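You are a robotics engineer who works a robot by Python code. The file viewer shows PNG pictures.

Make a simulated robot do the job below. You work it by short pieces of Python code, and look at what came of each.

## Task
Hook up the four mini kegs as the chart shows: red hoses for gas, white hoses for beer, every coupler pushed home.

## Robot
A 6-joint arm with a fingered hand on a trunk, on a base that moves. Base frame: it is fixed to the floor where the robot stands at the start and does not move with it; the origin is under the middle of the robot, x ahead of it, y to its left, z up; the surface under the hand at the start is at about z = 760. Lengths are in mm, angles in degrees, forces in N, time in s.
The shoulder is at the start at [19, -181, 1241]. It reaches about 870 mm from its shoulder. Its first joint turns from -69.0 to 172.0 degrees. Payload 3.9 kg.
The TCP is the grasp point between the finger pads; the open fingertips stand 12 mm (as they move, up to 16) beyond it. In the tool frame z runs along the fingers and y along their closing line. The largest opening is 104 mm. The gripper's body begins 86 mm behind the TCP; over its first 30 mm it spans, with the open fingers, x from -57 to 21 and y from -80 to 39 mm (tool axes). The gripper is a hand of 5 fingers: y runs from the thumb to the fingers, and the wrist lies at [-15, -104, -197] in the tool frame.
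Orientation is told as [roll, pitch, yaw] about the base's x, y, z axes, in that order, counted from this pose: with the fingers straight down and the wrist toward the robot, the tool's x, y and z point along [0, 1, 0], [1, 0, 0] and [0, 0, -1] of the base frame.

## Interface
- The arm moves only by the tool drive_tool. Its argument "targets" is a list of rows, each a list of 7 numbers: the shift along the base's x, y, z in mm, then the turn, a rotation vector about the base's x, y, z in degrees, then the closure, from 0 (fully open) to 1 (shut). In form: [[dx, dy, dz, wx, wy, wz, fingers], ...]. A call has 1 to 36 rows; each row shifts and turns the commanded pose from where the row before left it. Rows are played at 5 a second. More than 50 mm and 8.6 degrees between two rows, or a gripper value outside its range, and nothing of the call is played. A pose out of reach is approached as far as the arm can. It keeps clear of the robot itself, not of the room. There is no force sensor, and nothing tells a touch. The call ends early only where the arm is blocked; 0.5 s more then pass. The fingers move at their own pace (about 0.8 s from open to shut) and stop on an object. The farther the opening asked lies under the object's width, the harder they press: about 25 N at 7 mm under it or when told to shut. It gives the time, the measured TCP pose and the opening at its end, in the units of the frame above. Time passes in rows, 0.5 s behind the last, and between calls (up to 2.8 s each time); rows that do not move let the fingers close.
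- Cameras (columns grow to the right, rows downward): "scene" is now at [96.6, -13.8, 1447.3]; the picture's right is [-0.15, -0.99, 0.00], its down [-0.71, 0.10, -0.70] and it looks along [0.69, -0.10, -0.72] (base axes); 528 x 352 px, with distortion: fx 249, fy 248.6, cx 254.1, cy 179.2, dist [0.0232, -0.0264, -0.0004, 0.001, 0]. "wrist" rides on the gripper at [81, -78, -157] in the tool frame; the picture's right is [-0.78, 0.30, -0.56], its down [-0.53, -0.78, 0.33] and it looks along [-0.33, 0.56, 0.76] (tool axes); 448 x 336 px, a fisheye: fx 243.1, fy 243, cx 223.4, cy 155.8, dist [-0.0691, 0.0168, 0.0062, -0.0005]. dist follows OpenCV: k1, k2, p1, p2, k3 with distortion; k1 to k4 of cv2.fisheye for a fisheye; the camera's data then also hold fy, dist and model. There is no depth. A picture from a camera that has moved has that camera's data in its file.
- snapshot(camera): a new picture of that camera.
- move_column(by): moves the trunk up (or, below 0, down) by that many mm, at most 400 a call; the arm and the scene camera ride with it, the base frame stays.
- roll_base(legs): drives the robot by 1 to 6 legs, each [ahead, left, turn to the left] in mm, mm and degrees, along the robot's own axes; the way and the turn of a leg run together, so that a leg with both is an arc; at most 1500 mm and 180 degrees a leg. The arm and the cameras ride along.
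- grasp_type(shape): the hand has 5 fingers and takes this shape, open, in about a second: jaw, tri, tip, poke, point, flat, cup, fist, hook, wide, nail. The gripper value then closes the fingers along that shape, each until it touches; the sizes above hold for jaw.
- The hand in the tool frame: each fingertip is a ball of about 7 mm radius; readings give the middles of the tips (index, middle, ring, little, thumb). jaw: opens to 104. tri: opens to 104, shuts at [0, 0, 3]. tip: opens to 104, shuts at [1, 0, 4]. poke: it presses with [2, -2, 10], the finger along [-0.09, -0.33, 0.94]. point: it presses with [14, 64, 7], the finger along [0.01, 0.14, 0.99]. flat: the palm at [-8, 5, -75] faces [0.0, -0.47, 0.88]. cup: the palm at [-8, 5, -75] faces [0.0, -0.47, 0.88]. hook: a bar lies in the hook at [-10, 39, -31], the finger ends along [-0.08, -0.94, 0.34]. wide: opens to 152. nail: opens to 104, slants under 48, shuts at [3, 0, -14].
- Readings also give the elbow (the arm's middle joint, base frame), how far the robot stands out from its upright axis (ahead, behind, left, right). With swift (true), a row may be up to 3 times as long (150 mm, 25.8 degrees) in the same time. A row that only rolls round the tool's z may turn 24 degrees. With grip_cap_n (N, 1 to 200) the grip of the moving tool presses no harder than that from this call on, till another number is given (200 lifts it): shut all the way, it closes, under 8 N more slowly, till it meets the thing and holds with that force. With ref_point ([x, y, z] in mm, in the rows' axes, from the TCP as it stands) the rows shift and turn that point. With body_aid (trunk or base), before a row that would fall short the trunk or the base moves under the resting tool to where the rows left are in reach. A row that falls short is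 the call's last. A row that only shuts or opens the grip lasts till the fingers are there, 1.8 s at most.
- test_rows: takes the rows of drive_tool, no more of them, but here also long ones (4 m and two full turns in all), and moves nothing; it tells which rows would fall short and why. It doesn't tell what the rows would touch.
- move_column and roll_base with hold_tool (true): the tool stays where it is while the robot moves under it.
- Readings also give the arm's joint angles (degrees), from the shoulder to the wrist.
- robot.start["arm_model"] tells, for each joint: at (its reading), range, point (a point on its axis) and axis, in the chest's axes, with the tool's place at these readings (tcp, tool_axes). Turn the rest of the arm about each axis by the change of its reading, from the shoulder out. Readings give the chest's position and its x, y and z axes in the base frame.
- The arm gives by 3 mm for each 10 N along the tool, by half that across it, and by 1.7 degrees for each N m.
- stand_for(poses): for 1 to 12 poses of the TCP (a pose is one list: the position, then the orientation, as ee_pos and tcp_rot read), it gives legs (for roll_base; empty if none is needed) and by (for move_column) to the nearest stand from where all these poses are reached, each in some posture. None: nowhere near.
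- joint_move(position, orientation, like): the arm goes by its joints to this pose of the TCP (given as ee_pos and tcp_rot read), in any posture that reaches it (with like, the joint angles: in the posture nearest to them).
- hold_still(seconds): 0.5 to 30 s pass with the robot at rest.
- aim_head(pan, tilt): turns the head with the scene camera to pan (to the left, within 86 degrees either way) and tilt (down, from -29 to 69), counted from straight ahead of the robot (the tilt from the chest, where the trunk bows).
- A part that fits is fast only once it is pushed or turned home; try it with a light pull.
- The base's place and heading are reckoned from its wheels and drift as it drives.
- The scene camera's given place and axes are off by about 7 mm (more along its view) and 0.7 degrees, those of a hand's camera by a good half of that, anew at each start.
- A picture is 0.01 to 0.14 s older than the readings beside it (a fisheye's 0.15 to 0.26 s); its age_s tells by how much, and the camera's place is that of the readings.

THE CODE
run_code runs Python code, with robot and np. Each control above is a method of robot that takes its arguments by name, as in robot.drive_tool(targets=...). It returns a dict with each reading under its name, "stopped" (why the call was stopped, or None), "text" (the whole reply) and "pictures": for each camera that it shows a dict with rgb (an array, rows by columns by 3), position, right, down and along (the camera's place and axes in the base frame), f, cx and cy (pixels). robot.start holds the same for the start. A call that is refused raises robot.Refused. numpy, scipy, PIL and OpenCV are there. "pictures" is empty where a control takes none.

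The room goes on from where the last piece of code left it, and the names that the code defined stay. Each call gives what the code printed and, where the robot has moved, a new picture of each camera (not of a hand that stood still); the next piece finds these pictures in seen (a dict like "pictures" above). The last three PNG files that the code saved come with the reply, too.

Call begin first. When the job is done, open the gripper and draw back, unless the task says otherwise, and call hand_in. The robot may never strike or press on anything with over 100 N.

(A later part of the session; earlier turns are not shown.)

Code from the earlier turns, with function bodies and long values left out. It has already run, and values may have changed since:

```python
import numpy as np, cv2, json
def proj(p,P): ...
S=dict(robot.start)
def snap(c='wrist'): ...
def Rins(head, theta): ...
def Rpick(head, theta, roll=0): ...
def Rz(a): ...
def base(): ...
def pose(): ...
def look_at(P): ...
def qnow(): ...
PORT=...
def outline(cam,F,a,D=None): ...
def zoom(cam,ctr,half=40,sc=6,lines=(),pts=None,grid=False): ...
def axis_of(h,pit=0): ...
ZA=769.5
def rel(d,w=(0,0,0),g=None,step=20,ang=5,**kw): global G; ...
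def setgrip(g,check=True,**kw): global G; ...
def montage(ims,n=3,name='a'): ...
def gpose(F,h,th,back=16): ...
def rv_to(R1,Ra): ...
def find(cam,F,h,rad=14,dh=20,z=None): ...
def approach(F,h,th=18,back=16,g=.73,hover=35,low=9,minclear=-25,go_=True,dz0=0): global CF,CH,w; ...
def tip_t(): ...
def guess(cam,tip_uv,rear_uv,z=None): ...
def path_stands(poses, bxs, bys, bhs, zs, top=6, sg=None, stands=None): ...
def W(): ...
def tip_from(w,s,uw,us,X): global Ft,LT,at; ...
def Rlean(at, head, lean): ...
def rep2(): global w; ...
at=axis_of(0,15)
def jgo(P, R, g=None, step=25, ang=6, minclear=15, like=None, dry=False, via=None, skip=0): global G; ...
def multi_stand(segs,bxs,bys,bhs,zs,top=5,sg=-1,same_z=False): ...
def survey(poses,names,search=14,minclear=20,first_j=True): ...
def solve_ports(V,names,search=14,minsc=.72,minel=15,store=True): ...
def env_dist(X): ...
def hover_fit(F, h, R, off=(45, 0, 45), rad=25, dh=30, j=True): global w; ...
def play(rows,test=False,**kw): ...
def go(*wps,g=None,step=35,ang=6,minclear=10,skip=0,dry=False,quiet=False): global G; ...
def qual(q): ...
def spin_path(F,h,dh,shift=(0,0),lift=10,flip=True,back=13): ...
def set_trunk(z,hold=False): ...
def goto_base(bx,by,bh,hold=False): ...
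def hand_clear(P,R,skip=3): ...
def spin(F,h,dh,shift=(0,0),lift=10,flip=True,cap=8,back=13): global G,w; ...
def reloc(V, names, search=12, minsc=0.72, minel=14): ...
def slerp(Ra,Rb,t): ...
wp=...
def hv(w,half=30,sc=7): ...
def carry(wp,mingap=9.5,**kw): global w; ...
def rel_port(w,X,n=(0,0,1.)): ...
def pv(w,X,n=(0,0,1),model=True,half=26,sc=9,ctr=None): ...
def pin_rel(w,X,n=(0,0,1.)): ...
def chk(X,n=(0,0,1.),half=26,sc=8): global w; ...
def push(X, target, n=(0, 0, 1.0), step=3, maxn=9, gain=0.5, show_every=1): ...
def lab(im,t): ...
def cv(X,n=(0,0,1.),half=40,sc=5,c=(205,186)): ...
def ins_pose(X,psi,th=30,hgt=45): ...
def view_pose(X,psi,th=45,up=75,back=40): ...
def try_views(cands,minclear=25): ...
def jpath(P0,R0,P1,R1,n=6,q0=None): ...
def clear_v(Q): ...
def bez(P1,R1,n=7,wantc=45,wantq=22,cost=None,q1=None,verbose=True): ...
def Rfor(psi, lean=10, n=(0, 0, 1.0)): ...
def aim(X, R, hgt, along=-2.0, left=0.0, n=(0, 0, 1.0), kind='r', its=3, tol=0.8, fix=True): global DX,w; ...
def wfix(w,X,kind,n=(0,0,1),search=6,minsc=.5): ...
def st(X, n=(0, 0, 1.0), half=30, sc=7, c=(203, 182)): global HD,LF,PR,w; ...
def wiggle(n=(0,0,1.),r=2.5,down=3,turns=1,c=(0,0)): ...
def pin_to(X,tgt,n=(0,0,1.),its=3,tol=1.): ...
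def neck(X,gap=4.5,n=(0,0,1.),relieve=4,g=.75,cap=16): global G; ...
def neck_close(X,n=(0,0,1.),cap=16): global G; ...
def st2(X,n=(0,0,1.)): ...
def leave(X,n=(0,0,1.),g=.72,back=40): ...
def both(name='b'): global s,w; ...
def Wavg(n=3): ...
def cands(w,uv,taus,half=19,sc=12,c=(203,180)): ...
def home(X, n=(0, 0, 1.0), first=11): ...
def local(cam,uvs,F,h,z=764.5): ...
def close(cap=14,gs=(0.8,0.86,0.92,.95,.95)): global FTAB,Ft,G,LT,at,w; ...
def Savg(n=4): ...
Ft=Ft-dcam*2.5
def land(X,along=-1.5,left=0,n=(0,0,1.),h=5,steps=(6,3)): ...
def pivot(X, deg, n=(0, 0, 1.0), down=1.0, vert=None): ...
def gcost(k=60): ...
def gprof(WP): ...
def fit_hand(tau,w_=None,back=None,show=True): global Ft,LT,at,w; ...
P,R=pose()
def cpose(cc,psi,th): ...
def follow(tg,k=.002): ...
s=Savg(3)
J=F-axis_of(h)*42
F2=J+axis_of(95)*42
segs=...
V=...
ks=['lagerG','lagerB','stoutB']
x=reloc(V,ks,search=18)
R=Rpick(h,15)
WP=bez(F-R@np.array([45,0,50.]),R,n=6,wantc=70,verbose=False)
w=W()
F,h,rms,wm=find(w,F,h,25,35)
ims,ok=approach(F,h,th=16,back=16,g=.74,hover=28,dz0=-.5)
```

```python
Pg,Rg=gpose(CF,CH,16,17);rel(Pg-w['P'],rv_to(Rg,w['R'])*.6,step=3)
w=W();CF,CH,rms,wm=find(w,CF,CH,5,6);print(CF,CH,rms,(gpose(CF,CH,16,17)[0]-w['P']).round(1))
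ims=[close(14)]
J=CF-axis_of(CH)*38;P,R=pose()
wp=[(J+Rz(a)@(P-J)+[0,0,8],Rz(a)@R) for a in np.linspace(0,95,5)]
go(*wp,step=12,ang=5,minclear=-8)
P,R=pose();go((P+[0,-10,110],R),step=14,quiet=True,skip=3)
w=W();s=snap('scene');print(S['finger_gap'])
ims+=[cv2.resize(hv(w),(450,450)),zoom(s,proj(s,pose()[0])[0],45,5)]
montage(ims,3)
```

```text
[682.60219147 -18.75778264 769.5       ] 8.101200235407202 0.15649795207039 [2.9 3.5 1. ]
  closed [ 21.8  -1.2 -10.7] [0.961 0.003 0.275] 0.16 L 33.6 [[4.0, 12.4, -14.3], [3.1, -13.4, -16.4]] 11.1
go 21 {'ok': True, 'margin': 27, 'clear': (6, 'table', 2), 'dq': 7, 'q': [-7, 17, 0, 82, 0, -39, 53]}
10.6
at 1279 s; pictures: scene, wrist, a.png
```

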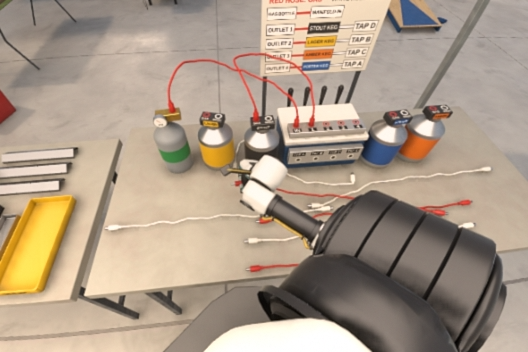

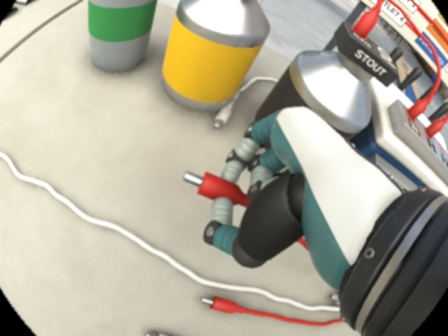

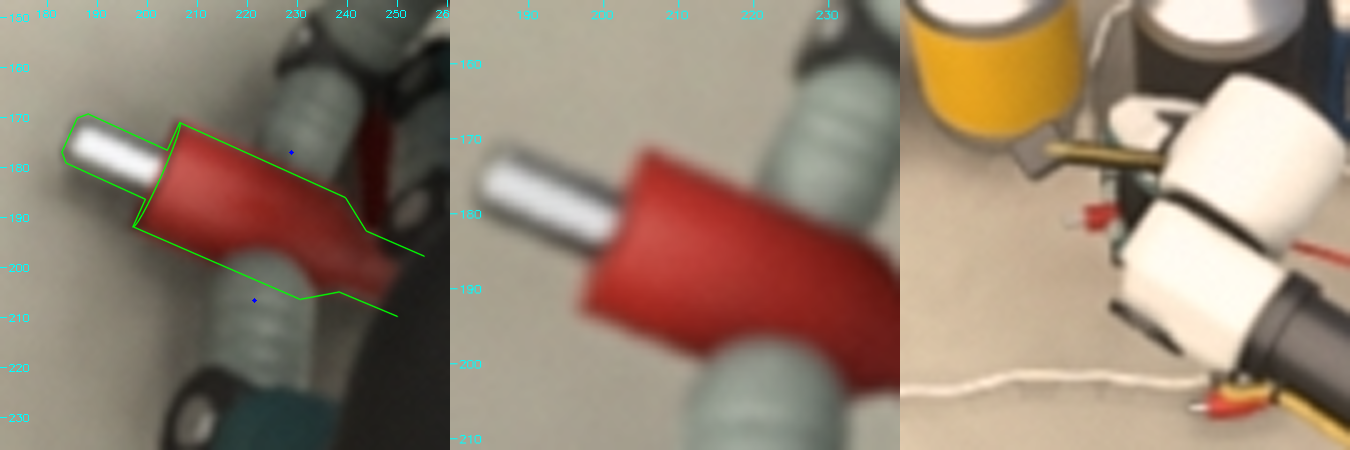

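```python
Xp=PORT['lagerG']
WP=bez(*cpose([720,60,990],30,20),n=5,cost=gcost(40));gprof(WP)
ims=[]
for x in WP:
    go(x,step=16,ang=4,quiet=True,skip=3);w=W();s=snap('scene');print(S['finger_gap'])
    ims.append(np.vstack([zoom(w,(225,190),60,3),zoom(s,proj(s,pose()[0])[0],45,4)]))
montage(ims,5)
```

```text
bez clear 41.0 qual 22.0
   [645. -44. 806.] x [-0.67  0.73 -0.11] z [ 0.12 -0.04 -0.99] [-14, 26, 0, 96, 12, -42, 12] 49.0 [42.]
   [671. -34. 807.] x [-0.83  0.25 -0.49] z [ 0.49 -0.08 -0.87] [-13, 26, 0, 93, 18, -32, -31] 48.0 [32.]
   [704.   2. 857.] x [-0.62 -0.1  -0.78] z [ 0.78  0.08 -0.62] [-11, 28, 0, 96, 29, -25, -67] 71.0 [25.]
   [728.  41. 927.] x [-0.34 -0.21 -0.91] z [ 0.87  0.29 -0.4 ] [-9, 34, 0, 100, 48, -22, -95] 67.0 [22.]
   [733.  68. 988.] x [-0.3  -0.17 -0.94] z [ 0.81  0.47 -0.34] [-7, 45, 0, 103, 77, -22, -112] 79.0 [22.]
[(806, np.float64(0.92)), (807, np.float64(0.7)), (857, np.float64(0.38)), (927, np.float64(0.13)), (988, np.float64(0.07))]
10.6
10.6
10.6
10.6
10.6
at 1292 s; pictures: scene, wrist, a.png
```

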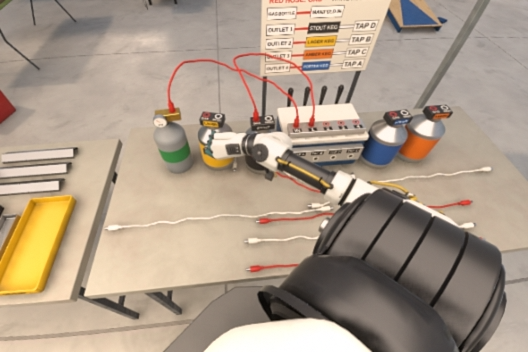

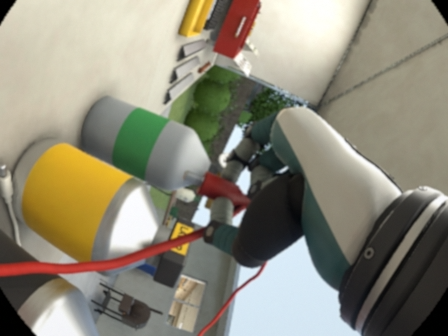

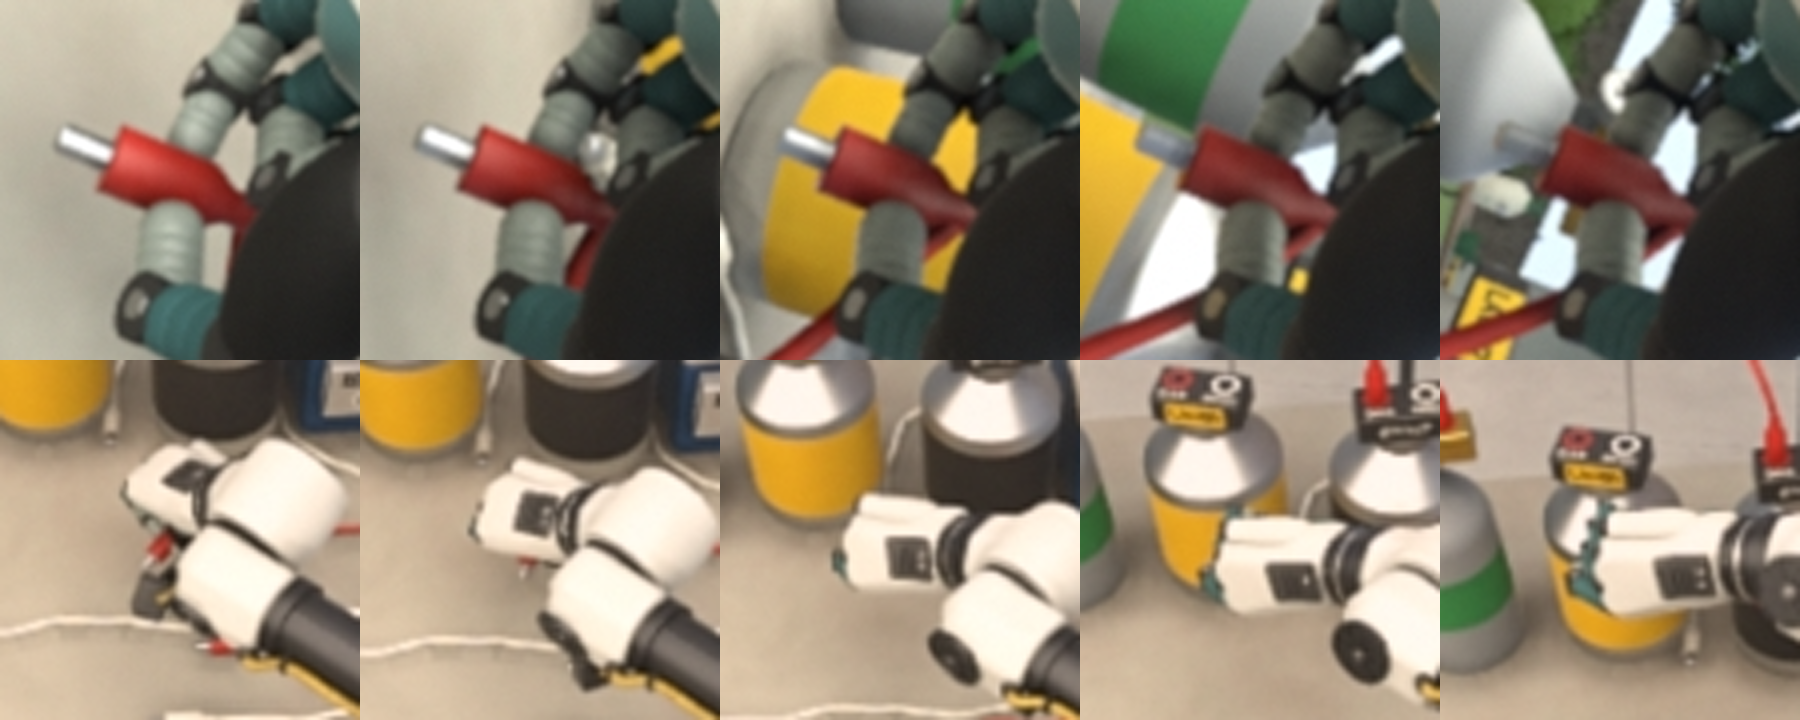

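```python
Fd=np.array([660,10,ZA]);Pd,Rd=gpose(Fd,97,16,19)
WP=bez(Pd+[0,0,25],Rd,n=5,verbose=False);go(*WP,step=18,ang=4,skip=3)
w=W();rel(Pd-w['P']+[0,0,1.5],step=7);setgrip(.72);rel([0,-25,45],step=12)
w=W();F,h,rms,wm=find(w,Fd,97,20,30);print(F,h,rms,wm)
montage([zoom(w,proj(w,F)[0]+[15,8],50,6,outline(w,F,axis_of(h)))],1)
```

```text
bez clear 24.0 qual 22.0
go 36 {'ok': True, 'margin': 41, 'clear': (29, 'table', 5), 'dq': 5, 'q': [-6, 20, 0, 84, 3, -41, 53]}
[655.07564196  -7.48271585 769.5       ] 102.60986649485656 0.2509622052218184 0.44092939755984106
at 1305 s; pictures: scene, wrist, a.png
```

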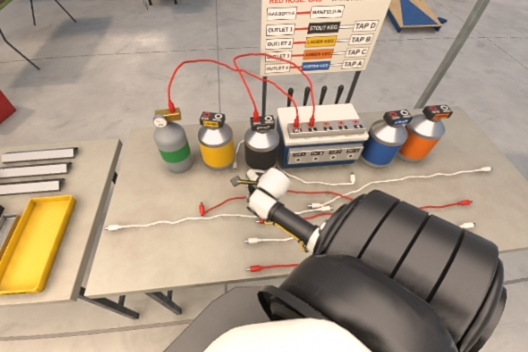

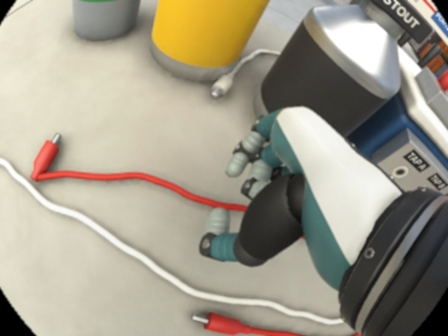

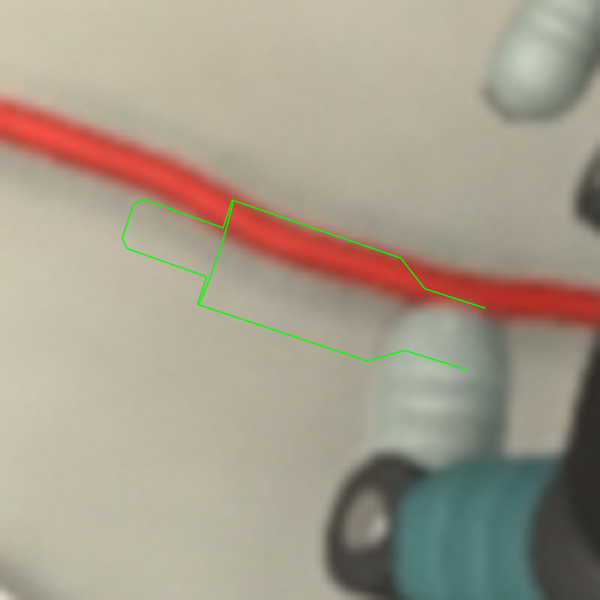

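```python
F,h=guess(w,(58,136),(41,172));print(F,h)
def goto_hover(F,h,th=15,off=(45,0,45),rad=20,dh=25):
    global w
    R=Rpick(h,th);WP=bez(F-R@np.array(off,float),R,n=5,wantc=60,verbose=False);go(*WP,step=35,ang=7,quiet=True)
    w=W();F,h,rms,wm=find(w,F,h,rad,dh);print('  hover fit',F.round(1),round(h,1),round(rms,2),round(wm,2))
    assert rms<.5 and wm>.6
    return F,h,zoom(w,proj(w,F)[0],45,5,outline(w,F,axis_of(h)))
F,h,im=goto_hover(F,h,8)
ims,ok=approach(F,h,th=8,back=16,g=.74,hover=28,dz0=-.5);print(ok)
montage([im]+ims,4)
```

```text
[622.67360908 126.65099478 769.5       ] 16.501924257156713
bez clear 53.0 qual 18.0
  hover fit [624.5 129.8 769.5] 10.6 0.21 1.0
go 2 {'ok': True, 'margin': 14, 'clear': (27, 'table', 2), 'dq': 17, 'q': [39, -7, 0, 24, -37, -87, 145]}
  fit [623.2 128.7 769.5] 9.2 0.2 0.84 [607.5 124.6 783.6]
  fit [624.6 129.7 769.5] 12.4 0.19 0.73 [607.3 125.7 761.1]
Traceback (most recent call last):
  File "code233", line 9, in <module>
    ims,ok=approach(F,h,th=8,back=16,g=.74,hover=28,dz0=-.5);print(ok)
           ~~~~~~~~^^^^^^^^^^^^^^^^^^^^^^^^^^^^^^^^^^^^^^^^^
  File "code56", line 46, in approach
    rel(Pg-w['P']+[0,0,(dz or 0)+dz0],rv_to(Rg,w['R']),step=8)
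    ~~~^^^^^^^^^^^^^^^^^^^^^^^^^^^^^^^^^^^^^^^^^^^^^^^^^^^^^^^
  File "code28", line 18, in rel
    return play([list(d/n)+list(w/n)+[G]]*n,**kw)
  File "code103", line 11, in play
    assert not bad,bad
           ^^^^^^^
AssertionError: ['out of reach, approached as far as the arm can: row 1 (row 1: joint 3 at its end (1 is at the shoulder); short by 7.0 mm and 3.0 degrees)']
at 1314 s; pictures: scene, wrist
```

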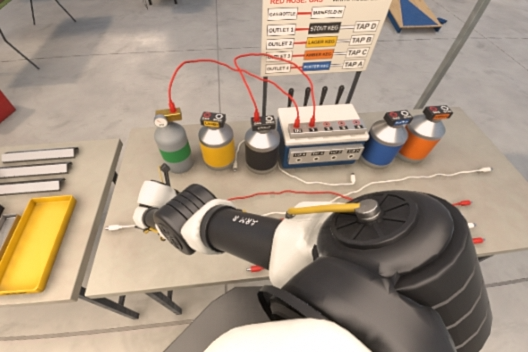

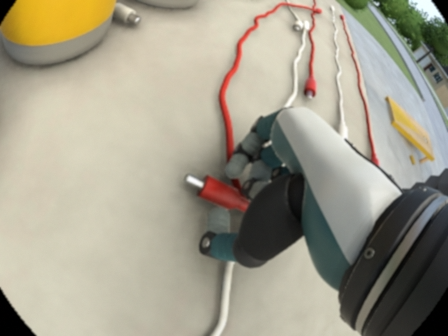

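```python
rel([-3,0,25],step=10);set_trunk(1280,hold=True)
ims,ok=approach(F,h,th=8,back=11,g=.76,hover=25,dz0=0);print(ok)
ims.append(close(10));assert S['finger_gap']>9
J=CF-axis_of(CH)*38;P,R=pose()
wp=[(J+Rz(a)@(P-J)+[0,0,8],Rz(a)@R) for a in np.linspace(0,100-CH,5)]
wp.append((wp[-1][0]+[15,25,0],wp[-1][1]))
go(*wp,step=12,ang=5,minclear=-8)
w=W();Fd=w['P']+w['R']@Ft;Fd[2]=ZA
rel([0,0,-7],step=7);setgrip(.72);rel([0,-25,45],step=12)
w=W();F,h,rms,wm=find(w,Fd,100,20,30);print(F,h,rms,wm)
montage([ims[-1],zoom(w,proj(w,F)[0]+[15,8],45,5,outline(w,F,axis_of(h)))],2)
```

```text
trunk 1283.7 None []
go 1 {'ok': True, 'margin': 15, 'clear': (24, 'table', 2), 'dq': 5, 'q': [34, -8, 0, 46, -39, -100, 135]}
  fit [623.5 130.1 769.5] 10.5 0.17 0.69 [611.3 127.1 779.8]
  fit [625.4 129.9 769.5] 11.4 0.2 0.65 [614.1 128.7 761.9]
  down [625.3 128.6 769.5] 11.0 0.31 rest [ 0.5 -0.6 -1.3] [ 0.6 -0.2 -0.3]
True
  closed [ 13.5   3.5 -12. ] [0.97  0.201 0.133] 0.21 L 25.8 [[3.1, 14.8, -13.7], [3.6, -13.1, -16.2]] 13.3
go 24 {'ok': True, 'margin': 13, 'clear': (9, 'table', 2), 'dq': 5, 'q': [11, -7, 0, 80, -27, -57, 47]}
Traceback (most recent call last):
  File "code234", line 7, in <module>
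    go(*wp,step=12,ang=5,minclear=-8)
    ~~^^^^^^^^^^^^^^^^^^^^^^^^^^^^^^^
  File "code103", line 22, in go
    assert play(rows,test=True)
           ~~~~^^^^^^^^^^^^^^^^
  File "code103", line 7, in play
    t=robot.test_rows(targets=rr)['text'];assert t.startswith('every row'),t
                                                 ~~~~~~~~~~~~^^^^^^^^^^^^^
AssertionError: would fall short: row 10, 11, 12, 13, 14, 15, 16, 17, 18, 19, 20, 21 (row 10: the arm would meet the robot's body; short by 2.0 mm and 4.0 degrees; another posture of the arm reaches the last pose; with body_aid the robot looks for a place from which the rows are in reach)
fingertips at the last pose, as now bent (base frame): [[610.0, 176.0, 777.0], [597.0, 155.0, 819.0], [599.0, 138.0, 825.0], [599.0, 126.0, 828.0], [584.0, 171.0, 779.0]]
at 1325 s; pictures: scene, wrist
```

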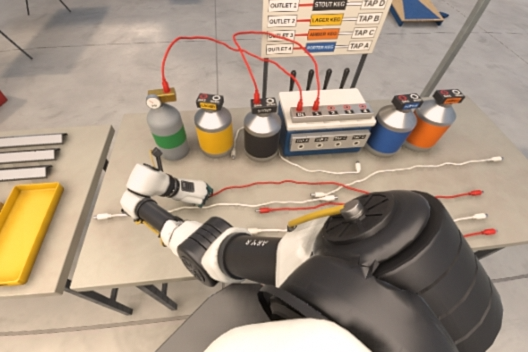

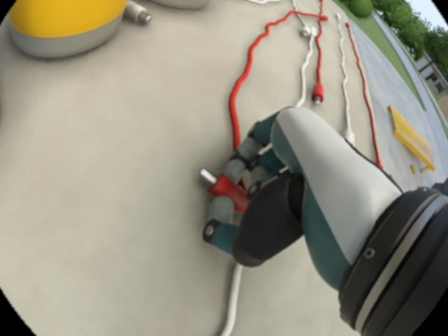

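```python
wp=[(J+Rz(a)@(P-J)+[0,0,10]+np.array([85,10,0])*min(1,t*1.8),Rz(a)@R) for t,a in zip(np.linspace(0,1,6),np.linspace(0,100-CH,6))]
go(*wp,step=12,ang=5,minclear=-8)
w=W();Fd=w['P']+w['R']@Ft;Fd[2]=ZA
rel([0,0,-9],step=7);setgrip(.72);rel([0,-25,45],step=12)
w=W();F,h,rms,wm=find(w,Fd,100,20,30);print(F,h,rms,wm)
montage([zoom(w,proj(w,F)[0]+[15,8],45,5,outline(w,F,axis_of(h)))],1)
```

```text
go 21 {'ok': True, 'margin': 15, 'clear': (11, 'table', 2), 'dq': 6, 'q': [18, 2, 0, 72, -18, -55, 45]}
[667.05345445 169.55733103 769.5       ] 90.10007734619589 0.23764996550011117 1.0
at 1335 s; pictures: scene, wrist, a.png
```

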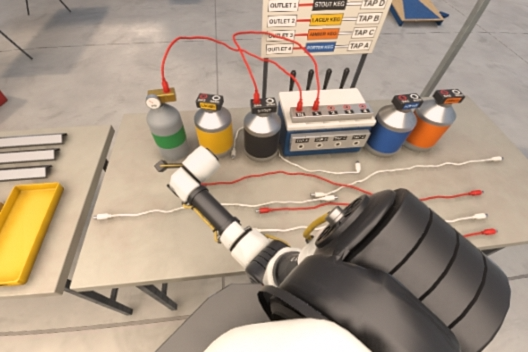

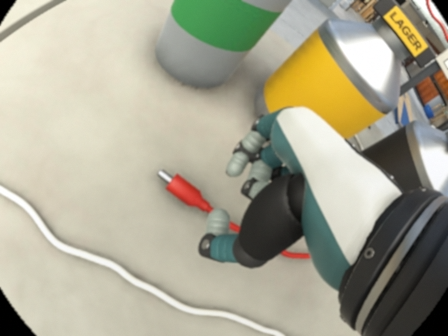

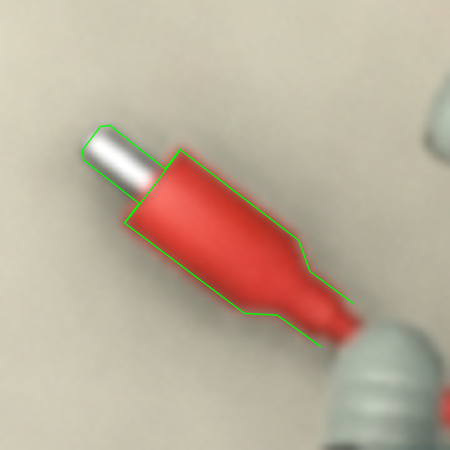

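```python
ims,ok=approach(F,h,th=18,back=16,g=.74,hover=28,dz0=-.5);print(ok);assert ok
close(15)
rel([0,0,20],step=10)
WP=bez(*cpose([725,120,985],30,20),n=5,cost=gcost(40));gprof(WP)
ims=[]
for x in WP:
    go(x,step=16,ang=4,quiet=True,skip=3);w=W();s=snap('scene');print(S['finger_gap'])
    ims.append(np.vstack([zoom(w,(225,190),60,3),zoom(s,proj(s,pose()[0])[0],45,4)]))
montage(ims,5)
```

```text
go 3 {'ok': True, 'margin': 26, 'clear': (27, 'table', 2), 'dq': 6, 'q': [14, 3, 0, 78, -17, -55, 59]}
  fit [666.  169.4 769.5] 90.5 0.24 0.77 [666.1 153.9 782. ]
  fit [667.2 170.5 769.5] 90.1 0.26 0.65 [668.  155.8 762.5]
  down [667.2 169.8 769.5] 90.3 0.21 rest [-0.4 -0.5 -1.8] [-0.   0.1  0.2]
True
  closed [ 19.   -0.7 -10. ] [0.951 0.01  0.31 ] 0.25 L 31.1 [[3.9, 12.4, -14.4], [2.5, -14.1, -15.1]] 12.2
bez clear 37.0 qual 30.0
   [688. 135. 804.] x [-0.49  0.87  0.01] z [ 0.14  0.09 -0.99] [13, 7, 0, 83, -9, -51, 23] 47.0 [35.]
   [694. 116. 803.] x [-0.78  0.53 -0.34] z [ 0.4  -0.01 -0.92] [8, 10, 0, 87, 2, -43, -15] 43.0 [38.]
   [704. 102. 813.] x [-0.75  0.15 -0.64] z [ 0.66  0.06 -0.75] [3, 15, 0, 91, 16, -35, -50] 50.0 [35.]
   [726. 100. 864.] x [-0.53 -0.07 -0.84] z [ 0.81  0.23 -0.53] [1, 23, 0, 97, 35, -30, -79] 59.0 [30.]
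   [738. 128. 983.] x [-0.3  -0.17 -0.94] z [ 0.81  0.47 -0.34] [5, 37, 0, 106, 58, -35, -97] 72.0 [35.]
[(804, np.float64(0.94)), (803, np.float64(0.77)), (813, np.float64(0.51)), (864, np.float64(0.25)), (983, np.float64(0.03))]
11.7
11.7
11.7
11.6
11.4
at 1360 s; pictures: scene, wrist, a.png
```

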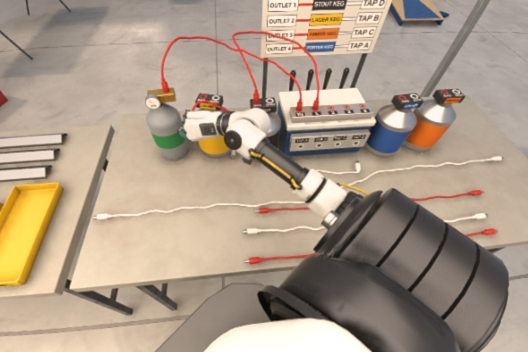

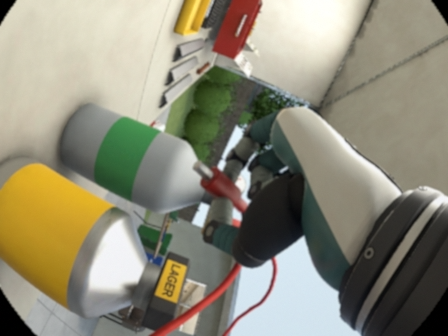

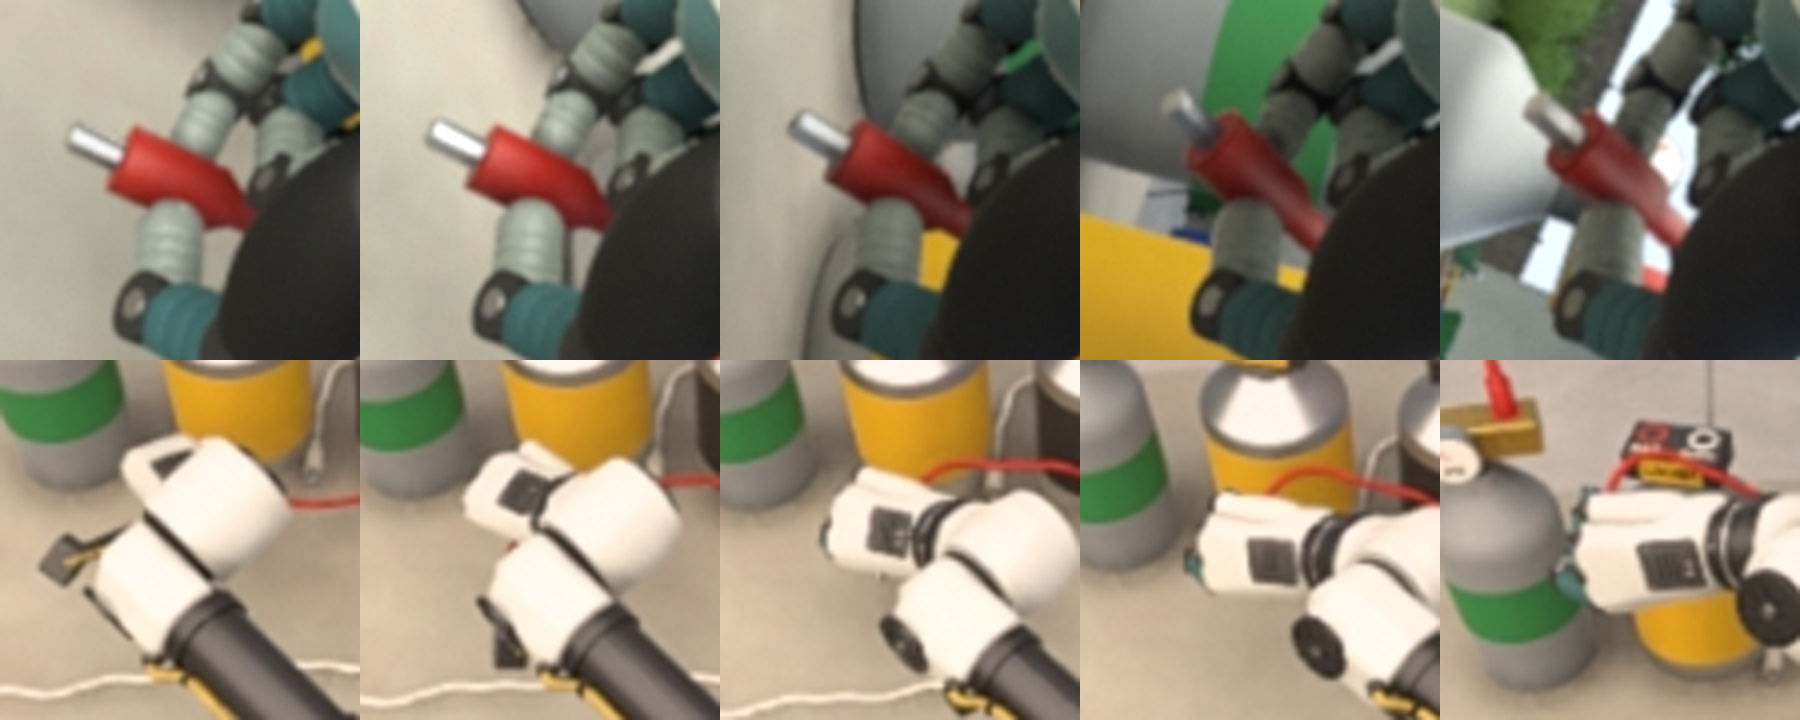

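```python
ims=[]
for cc,psi,th in (([690,130,985],55,12),([680,140,975],85,5),([680,140,975],110,0)):
    x=cpose(cc,psi,th);pc=go(x,dry=True,skip=3)
    if not pc['ok'] or pc['clear'][0]<10: break
    go(x,step=14,ang=4,quiet=True,skip=3);w=W();s=snap('scene');print(S['finger_gap'])
    ims.append(np.vstack([zoom(w,(225,190),60,3),zoom(s,proj(s,pose()[0])[0],60,3)]))
montage(ims,3)
```

```text
go 5 {'ok': True, 'margin': 25, 'clear': (76, 'lager', 5), 'dq': 13, 'q': [8, 46, 0, 96, 112, -46, -147]}
    every row is in reach
11.4
go 6 {'ok': False, 'at': array([681., 155., 977.]), 'q': array([  33.,   36.,    0.,   57.,  116.,  -94., -172.]), 'e': np.float64(3.2454684617192275)}
    every row is in reach
at 1363 s; pictures: scene, wrist, a.png
```

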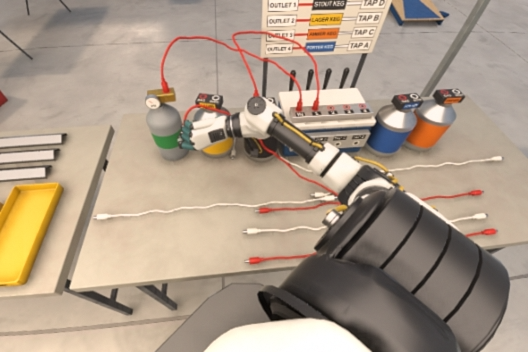

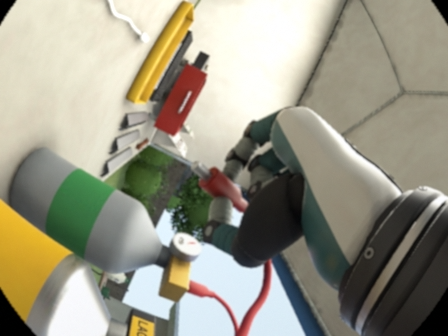

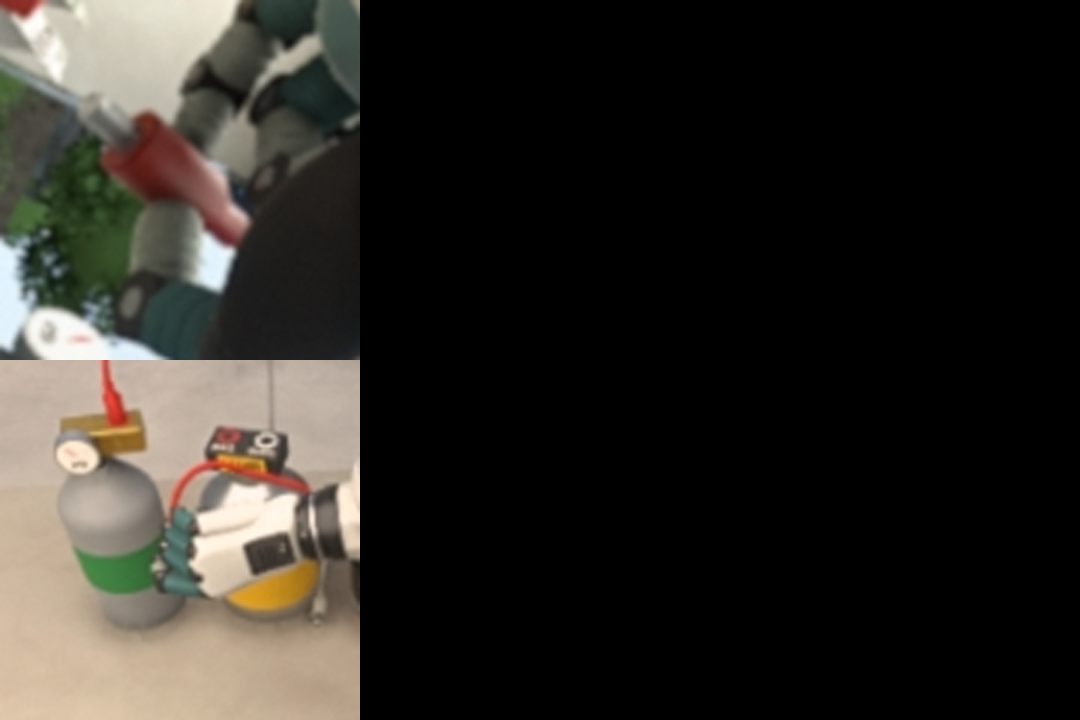

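```python
Xp=PORT['lagerG']
ims=carry([cpose([730,125,1040],25,14),cpose([800,112,1070],2,14),cpose(Xp+[12,0,80],2,14)])
path_stands([cpose(Xp+[12,0,80],2,14),cpose(Xp+[12,0,28],2,12),cpose(Xp+[0,0,20],2,-15)],0,0,0,0,sg=-1,top=1,stands=[tuple(base())+(1280,)])
path_stands([cpose(Xp+[12,0,80],2,14),cpose(Xp+[12,0,28],2,12),cpose(Xp+[0,0,20],2,-15)],0,0,0,0,sg=-1,top=1,stands=[tuple(base())+(1180,)])
w=Wavg(4);montage(ims,3)
```

```text
[ 743.  133. 1041.] 11.4 [[4.5, 12.0, -14.0], [4.1, -13.6, -15.8]]
[ 814.  112. 1069.] 11.5 [[4.5, 12.0, -14.0], [5.7, -13.5, -15.4]]
[ 880.  112. 1067.] 11.5 [[4.5, 12.0, -14.0], [3.2, -13.9, -15.3]]
all fail at [ 873.  110. 1014.] 3 6
all fail at [ 868.  110. 1014.] 4 6
at 1372 s; pictures: scene, wrist, a.png
```

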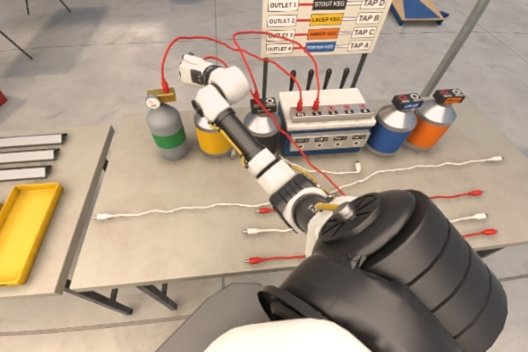

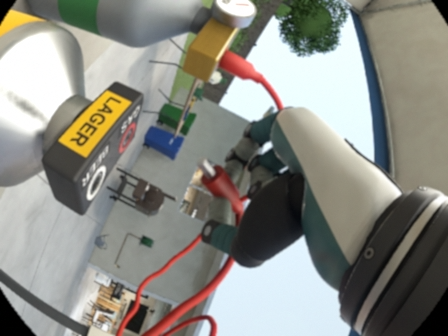

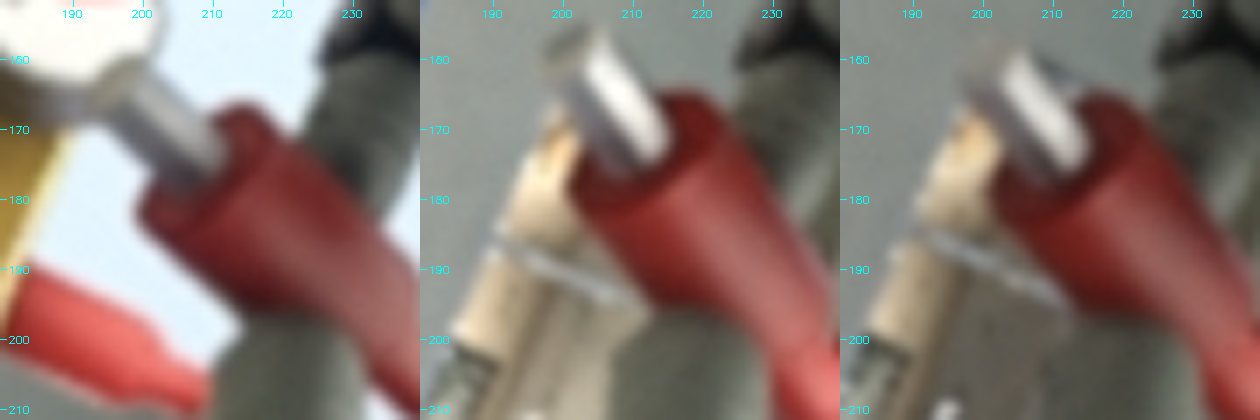

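```python
go(cpose([740,125,1050],10,18),step=16,ang=4,skip=3)
Fd=np.array([655,275,ZA]);Pd,Rd=gpose(Fd,95,0,19)
WP=bez(Pd+[0,0,28],Rd,n=6);ims=carry(WP,mingap=4)
montage(ims[-2:],2)
```

```text
go 8 {'ok': True, 'margin': 33, 'clear': (64, 'gas', 3), 'dq': 3, 'q': [11, 23, 0, 111, 15, -45, -69]}
bez clear 27.0 qual 20.0
   [743. 144. 997.] x [-0.55  0.18 -0.82] z [ 0.84  0.06 -0.55] [13, 14, 0, 105, 4, -47, -50] 80.0 [42.]
   [728. 163. 947.] x [-0.68  0.41 -0.62] z [ 0.67 -0.01 -0.74] [16, 7, 0, 97, -6, -49, -30] 59.0 [35.]
   [712. 182. 901.] x [-0.68  0.62 -0.4 ] z [ 0.48 -0.05 -0.88] [19, 1, 0, 88, -16, -51, -9] 46.0 [29.]
   [696. 202. 858.] x [-0.56  0.8  -0.21] z [ 0.29 -0.06 -0.96] [23, -2, 0, 77, -25, -54, 13] 45.0 [26.]
   [680. 226. 818.] x [-0.34  0.94 -0.08] z [ 0.12 -0.04 -0.99] [28, -5, 0, 62, -32, -56, 36] 45.0 [23.]
   [657. 254. 782.] x [-0.09  1.   -0.  ] z [ 0.  0. -1.] [35, -8, 0, 45, -39, -58, 60] 27.0 [20.]
[744. 145. 999.] 11.5 [[4.5, 12.0, -14.0], [3.8, -13.3, -15.1]]
[727. 164. 946.] 11.2 [[3.1, 11.2, -14.9], [4.7, -13.3, -16.5]]
[711. 182. 902.] 11.2 [[3.1, 11.2, -14.9], [4.7, -13.3, -16.5]]
[699. 200. 858.] 11.5 [[3.1, 11.2, -14.9], [2.1, -13.7, -15.8]]
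[680. 226. 819.] 11.5 [[3.1, 11.2, -14.9], [2.1, -13.7, -15.8]]
[659. 253. 783.] 11.5 [[3.1, 11.2, -14.9], [2.1, -13.7, -15.8]]
at 1389 s; pictures: scene, wrist, a.png
```

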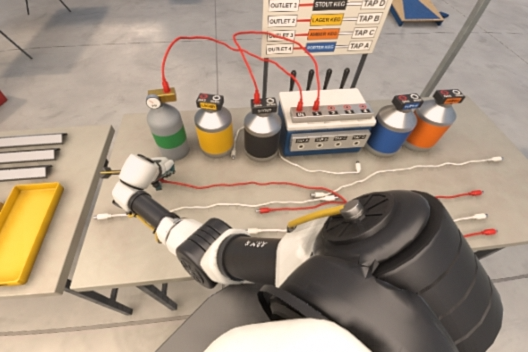

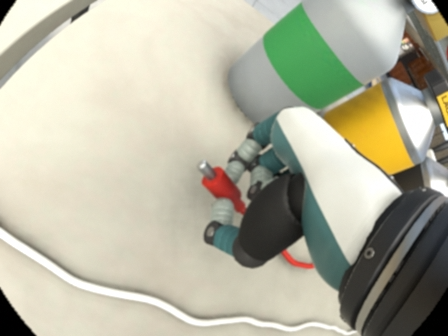

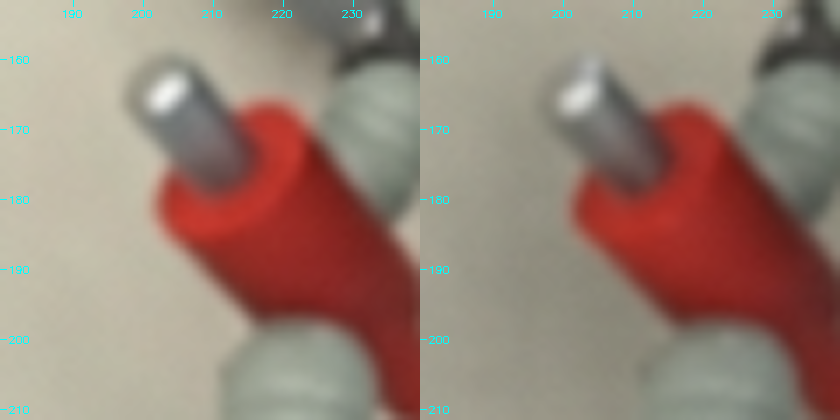

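```python
rel([0,0,-16],step=6);setgrip(.72);rel([0,-25,45],step=12)
w=W();F,h,rms,wm=find(w,Fd,95,25,35);print(F,h,rms,wm);assert rms<.5 and wm>.6
def fork_path(F,h,dh,th=8,back=9,shift=(0,0)):
    P,R=gpose(F,h,th,back);P=P+[0,0,2.];J=np.r_[F[:2],ZA]-axis_of(h)*38
    return [(J+Rz(a)@(P-J),Rz(a)@R) for a in np.linspace(0,dh,int(abs(dh)/15)+2)],J
def fork(F,h,dh,th=8,back=9,g=.74):
    global w
    wp,J=fork_path(F,h,dh,th,back);setgrip(g)
    go((wp[0][0]+[0,0,22],wp[0][1]),minclear=-8,step=20,quiet=True)
    w=W();rel(wp[0][0]-w['P'],rv_to(wp[0][1],w['R']),step=7)
    go(*wp[1:],step=8,ang=6,minclear=-10,quiet=True)
    h2=h+dh-np.sign(dh)*8;F2=J+axis_of(h2)*38
    rel(-axis_of(h+dh)*25+[0,0,42],step=10) if False else rel([0,0,22],step=8)
    rel(-axis_of(h+dh)*25+[0,0,18],step=12)
    w=W();F,h,rms,wm=find(w,F2,h2,14,25);print('  forked',F.round(1),round(h,1),round(rms,2),round(wm,2))
    return F,h,zoom(w,proj(w,F)[0]+[15,8],45,5,outline(w,F,axis_of(h)))
wp,J=fork_path(F,h,85)
for z in (1280,1220): path_stands(wp+[gpose(J+axis_of(h+78)*38,h+78,18)],0,0,0,0,sg=-1,top=1,stands=[tuple(base())+(z,)])
```

```text
[654.90657877 275.05216316 769.5       ] 95.96942877810986 0.207921654623351 1.0
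all fail at [635. 240. 754.] 13 15
(19, (np.float64(88.4), np.float64(-50.7), np.float64(47.5), 1220), [32, -9, 0, 63, -31, -61, 54], [40, 10, 0, 57, 45, -77, -39])
at 1393 s; pictures: scene, wrist
```

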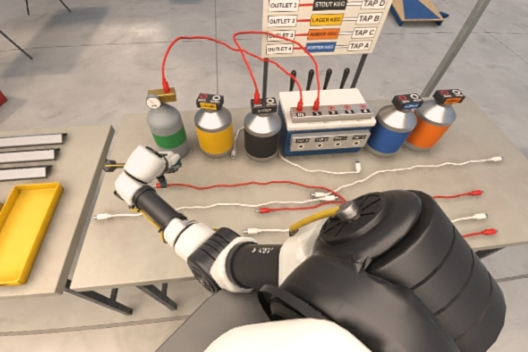

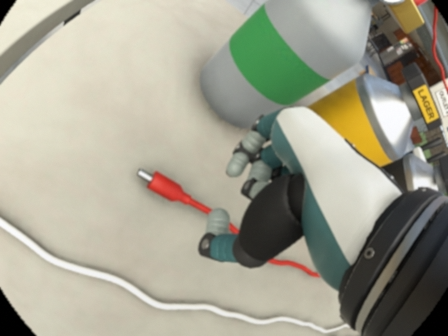

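```python
set_trunk(1225,hold=True)
F,h,im=fork(F,h,85);montage([im],1)
```

```text
trunk 1223.6 None []
  forked [611.8 254.3 769.5] 154.4 0.87 0.5
at 1405 s; pictures: scene, wrist, a.png
```

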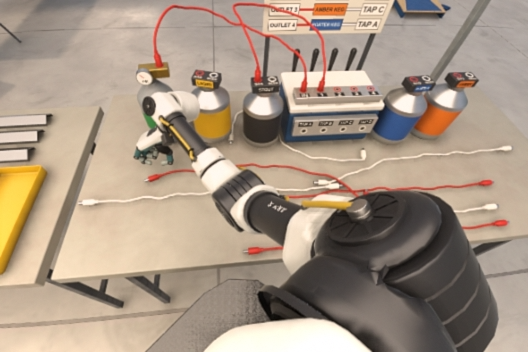

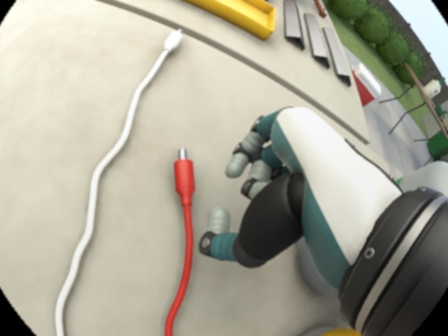

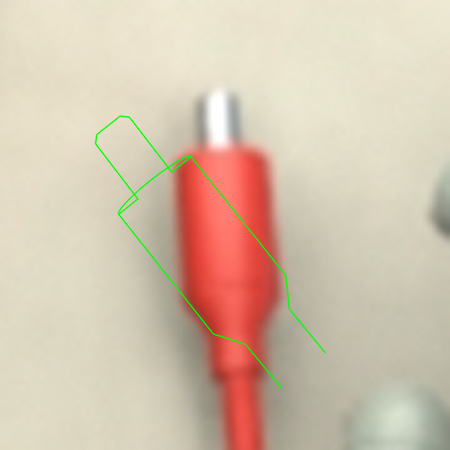

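```python
F,h=guess(w,(183,149),(185,195));print(F,h)
F,h,im=goto_hover(F,h,15,off=(45,0,35),rad=10,dh=15)
ims,ok=approach(F,h,th=20,back=15,g=.74,hover=25,dz0=0);print(ok);assert ok
close(17)
rel([0,0,20],step=10)
P,R=pose()
ims=carry([(P+[-10,-30,70],Rpick(h,5))])
WP=bez(*cpose([690,150,1020],20,8),n=5,cost=gcost(10));gprof(WP)
ims+=carry(WP);montage(ims,3)
```

```text
[621.9916158  264.16646444 769.5       ] 115.82684539604551
bez clear 37.0 qual 29.0
  hover fit [621.3 264.  769.5] 117.4 0.31 1.0
go 2 {'ok': True, 'margin': 21, 'clear': (24, 'table', 2), 'dq': 3, 'q': [22, -2, 0, 84, 2, -62, 26]}
  fit [621.4 263.3 769.5] 118.8 0.21 0.62 [627.6 253.  779.4]
  fit [621.8 264.  769.5] 118.2 0.3 0.65 [628.5 252.6 763.4]
  down [621.1 264.5 769.5] 115.9 0.33 rest [-1.1  0.7 -1.3] [-0.  -0.  -2.7]
True
  closed [18.   2.  -8.3] [0.935 0.089 0.343] 0.37 L 30.9 [[2.7, 13.0, -14.6], [2.8, -12.7, -16.3]] 13.9
[618. 223. 844.] 13.4 [[5.8, 13.0, -14.7], [3.8, -13.3, -15.1]]
bez clear 44.0 qual 20.0
   [641. 180. 803.] x [-0.72  0.66 -0.19] z [ 0.21 -0.05 -0.98] [16, -2, 0, 95, -11, -65, -4] 46.0 [22.]
   [668. 159. 818.] x [-0.78  0.39 -0.48] z [ 0.51 -0.04 -0.86] [11, 2, 0, 100, -5, -55, -28] 57.0 [25.]
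   [691. 153. 873.] x [-0.64  0.18 -0.74] z [ 0.76  0.07 -0.64] [8, 7, 0, 107, 2, -47, -49] 88.0 [34.]
   [704. 153. 949.] x [-0.39  0.04 -0.92] z [ 0.9   0.2  -0.38] [7, 13, 0, 114, 10, -42, -67] 93.0 [35.]
   [ 704.  155. 1021.] x [-0.13 -0.05 -0.99] z [ 0.93  0.34 -0.14] [7, 22, 0, 121, 21, -39, -81] 99.0 [28.]
[(803, np.float64(0.85)), (818, np.float64(0.64)), (873, np.float64(0.35)), (949, np.float64(0.04)), (1021, np.float64(-0.21))]
[642. 181. 803.] 13.0 [[5.8, 13.0, -14.7], [3.8, -13.3, -15.1]]
[668. 159. 819.] 13.0 [[5.8, 13.0, -14.7], [5.1, -12.7, -14.9]]
[691. 153. 873.] 13.0 [[5.8, 13.0, -14.7], [5.1, -12.9, -15.0]]
[704. 153. 949.] 13.1 [[2.7, 12.6, -15.4], [5.2, -13.1, -15.2]]
[ 702.  156. 1020.] 13.2 [[2.7, 12.6, -15.4], [3.8, -13.2, -15.0]]
at 1432 s; pictures: scene, wrist, a.png
```

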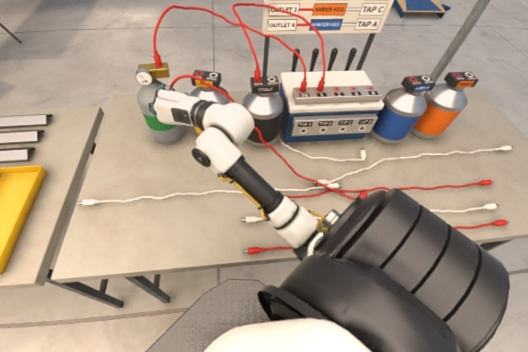

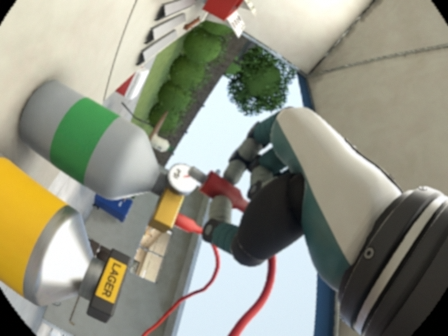

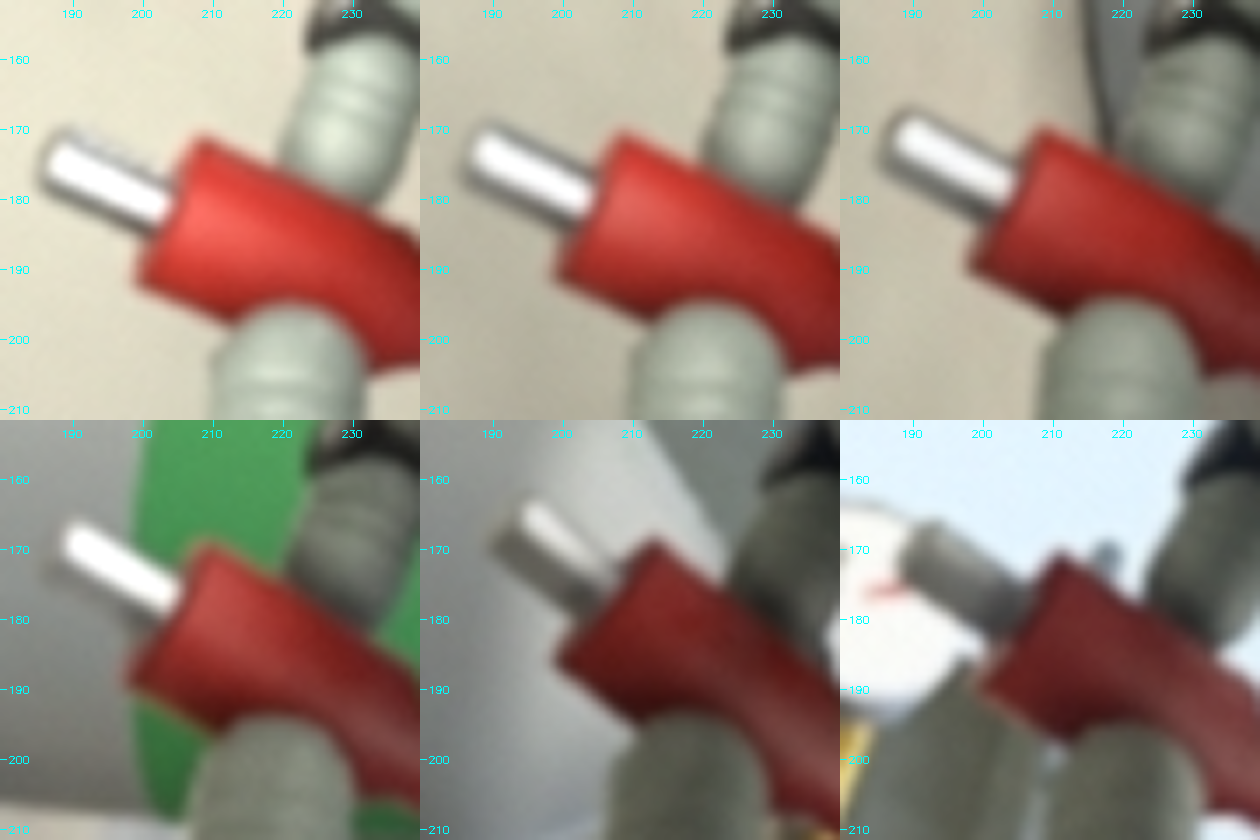

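```python
ims=[]
for x in (cpose([720,140,1050],25,-8),cpose([740,135,1065],28,-20)):
    pc=go(x,dry=True,skip=3)
    if pc['ok'] and pc['clear'][0]>15 and abs(pc['q'][5])>12: ims+=carry([x])
ims+=carry([cpose([790,120,1075],25,8),cpose(Xp+[-3,0,72],22,14)])
montage(ims,4)
```

```text
go 3 {'ok': True, 'margin': 25, 'clear': (100, 'lager', 5), 'dq': 8, 'q': [5, 32, 0, 116, 37, -18, -97]}
    every row is in reach
[ 733.  146. 1055.] 12.0 [[6.0, 13.1, -13.9], [0.8, -12.6, -14.9]]
go 3 {'ok': True, 'margin': 12, 'clear': (91, 'stout', 13), 'dq': 47, 'q': [6, 46, 0, 111, 108, -4, -160]}
    every row is in reach
[ 803.  128. 1077.] 12.8 [[2.9, 12.4, -15.3], [4.0, -13.5, -15.8]]
[ 864.  117. 1057.] 12.5 [[2.9, 12.4, -15.3], [4.0, -13.5, -15.8]]
at 1443 s; pictures: scene, wrist, a.png
```

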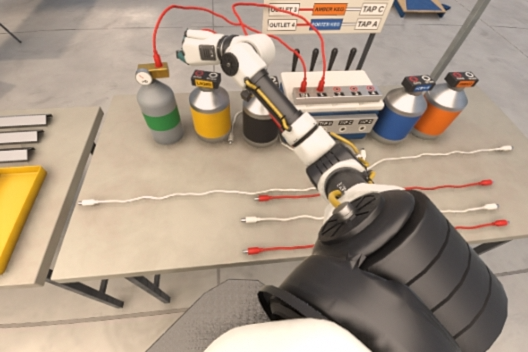

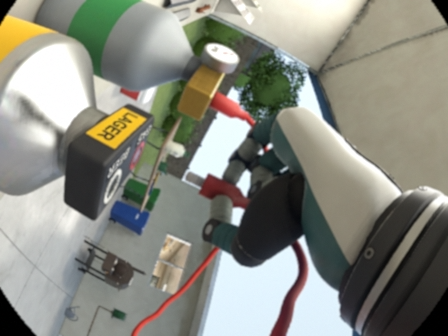

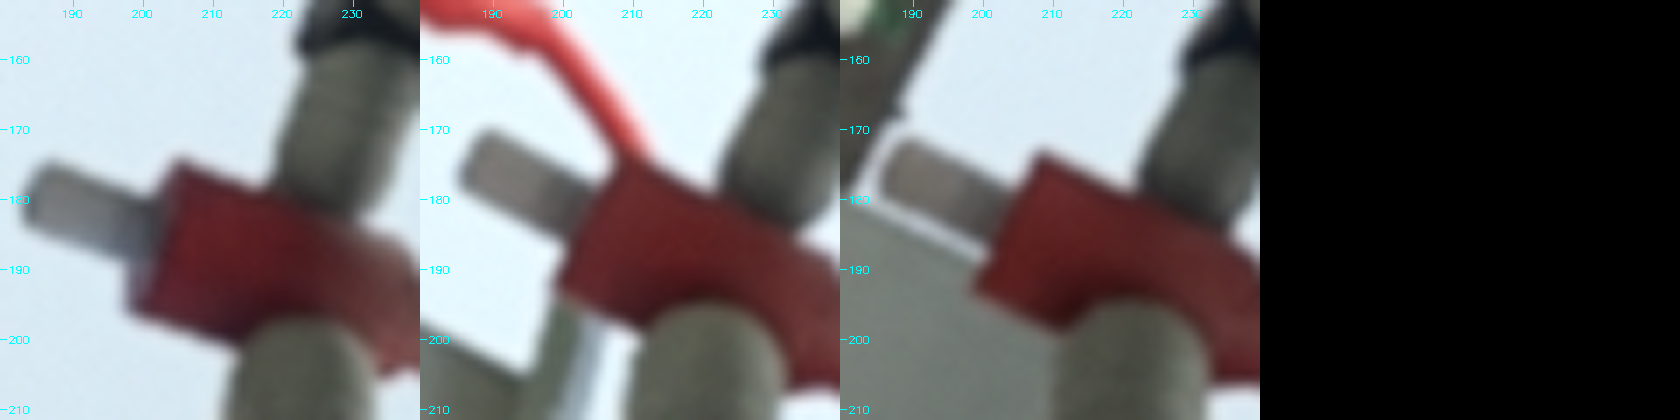

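```python
ims=fit_hand(5,back=16.5)
DX=wfix(w,Xp,'r')['P']-w['P']
s=Savg(4);T=w['P']+w['R']@tip_t()
ims.append(zoom(s,proj(s,Xp+[0,0,25])[0],15,14,(),[proj(s,T)[0],proj(s,Xp)[0]],True));montage(ims,3)
print((w['R']@at).round(2),qnow().round())
```

```text
fit back,lat,off [17.3 -6.8 -1.1] n 13 rms 0.08 yaw 3.6 pitch 20.9 tip px [185.4 174.8]
   wrist ring [136.6 155.2] 0.67 [ 0.2 -0.1  0.4]
[ 0.09  0.1  -0.99] [ 26.  43.   0.  96.  58. -39. -93.]
at 1444 s; pictures: scene, wrist, a.png
```

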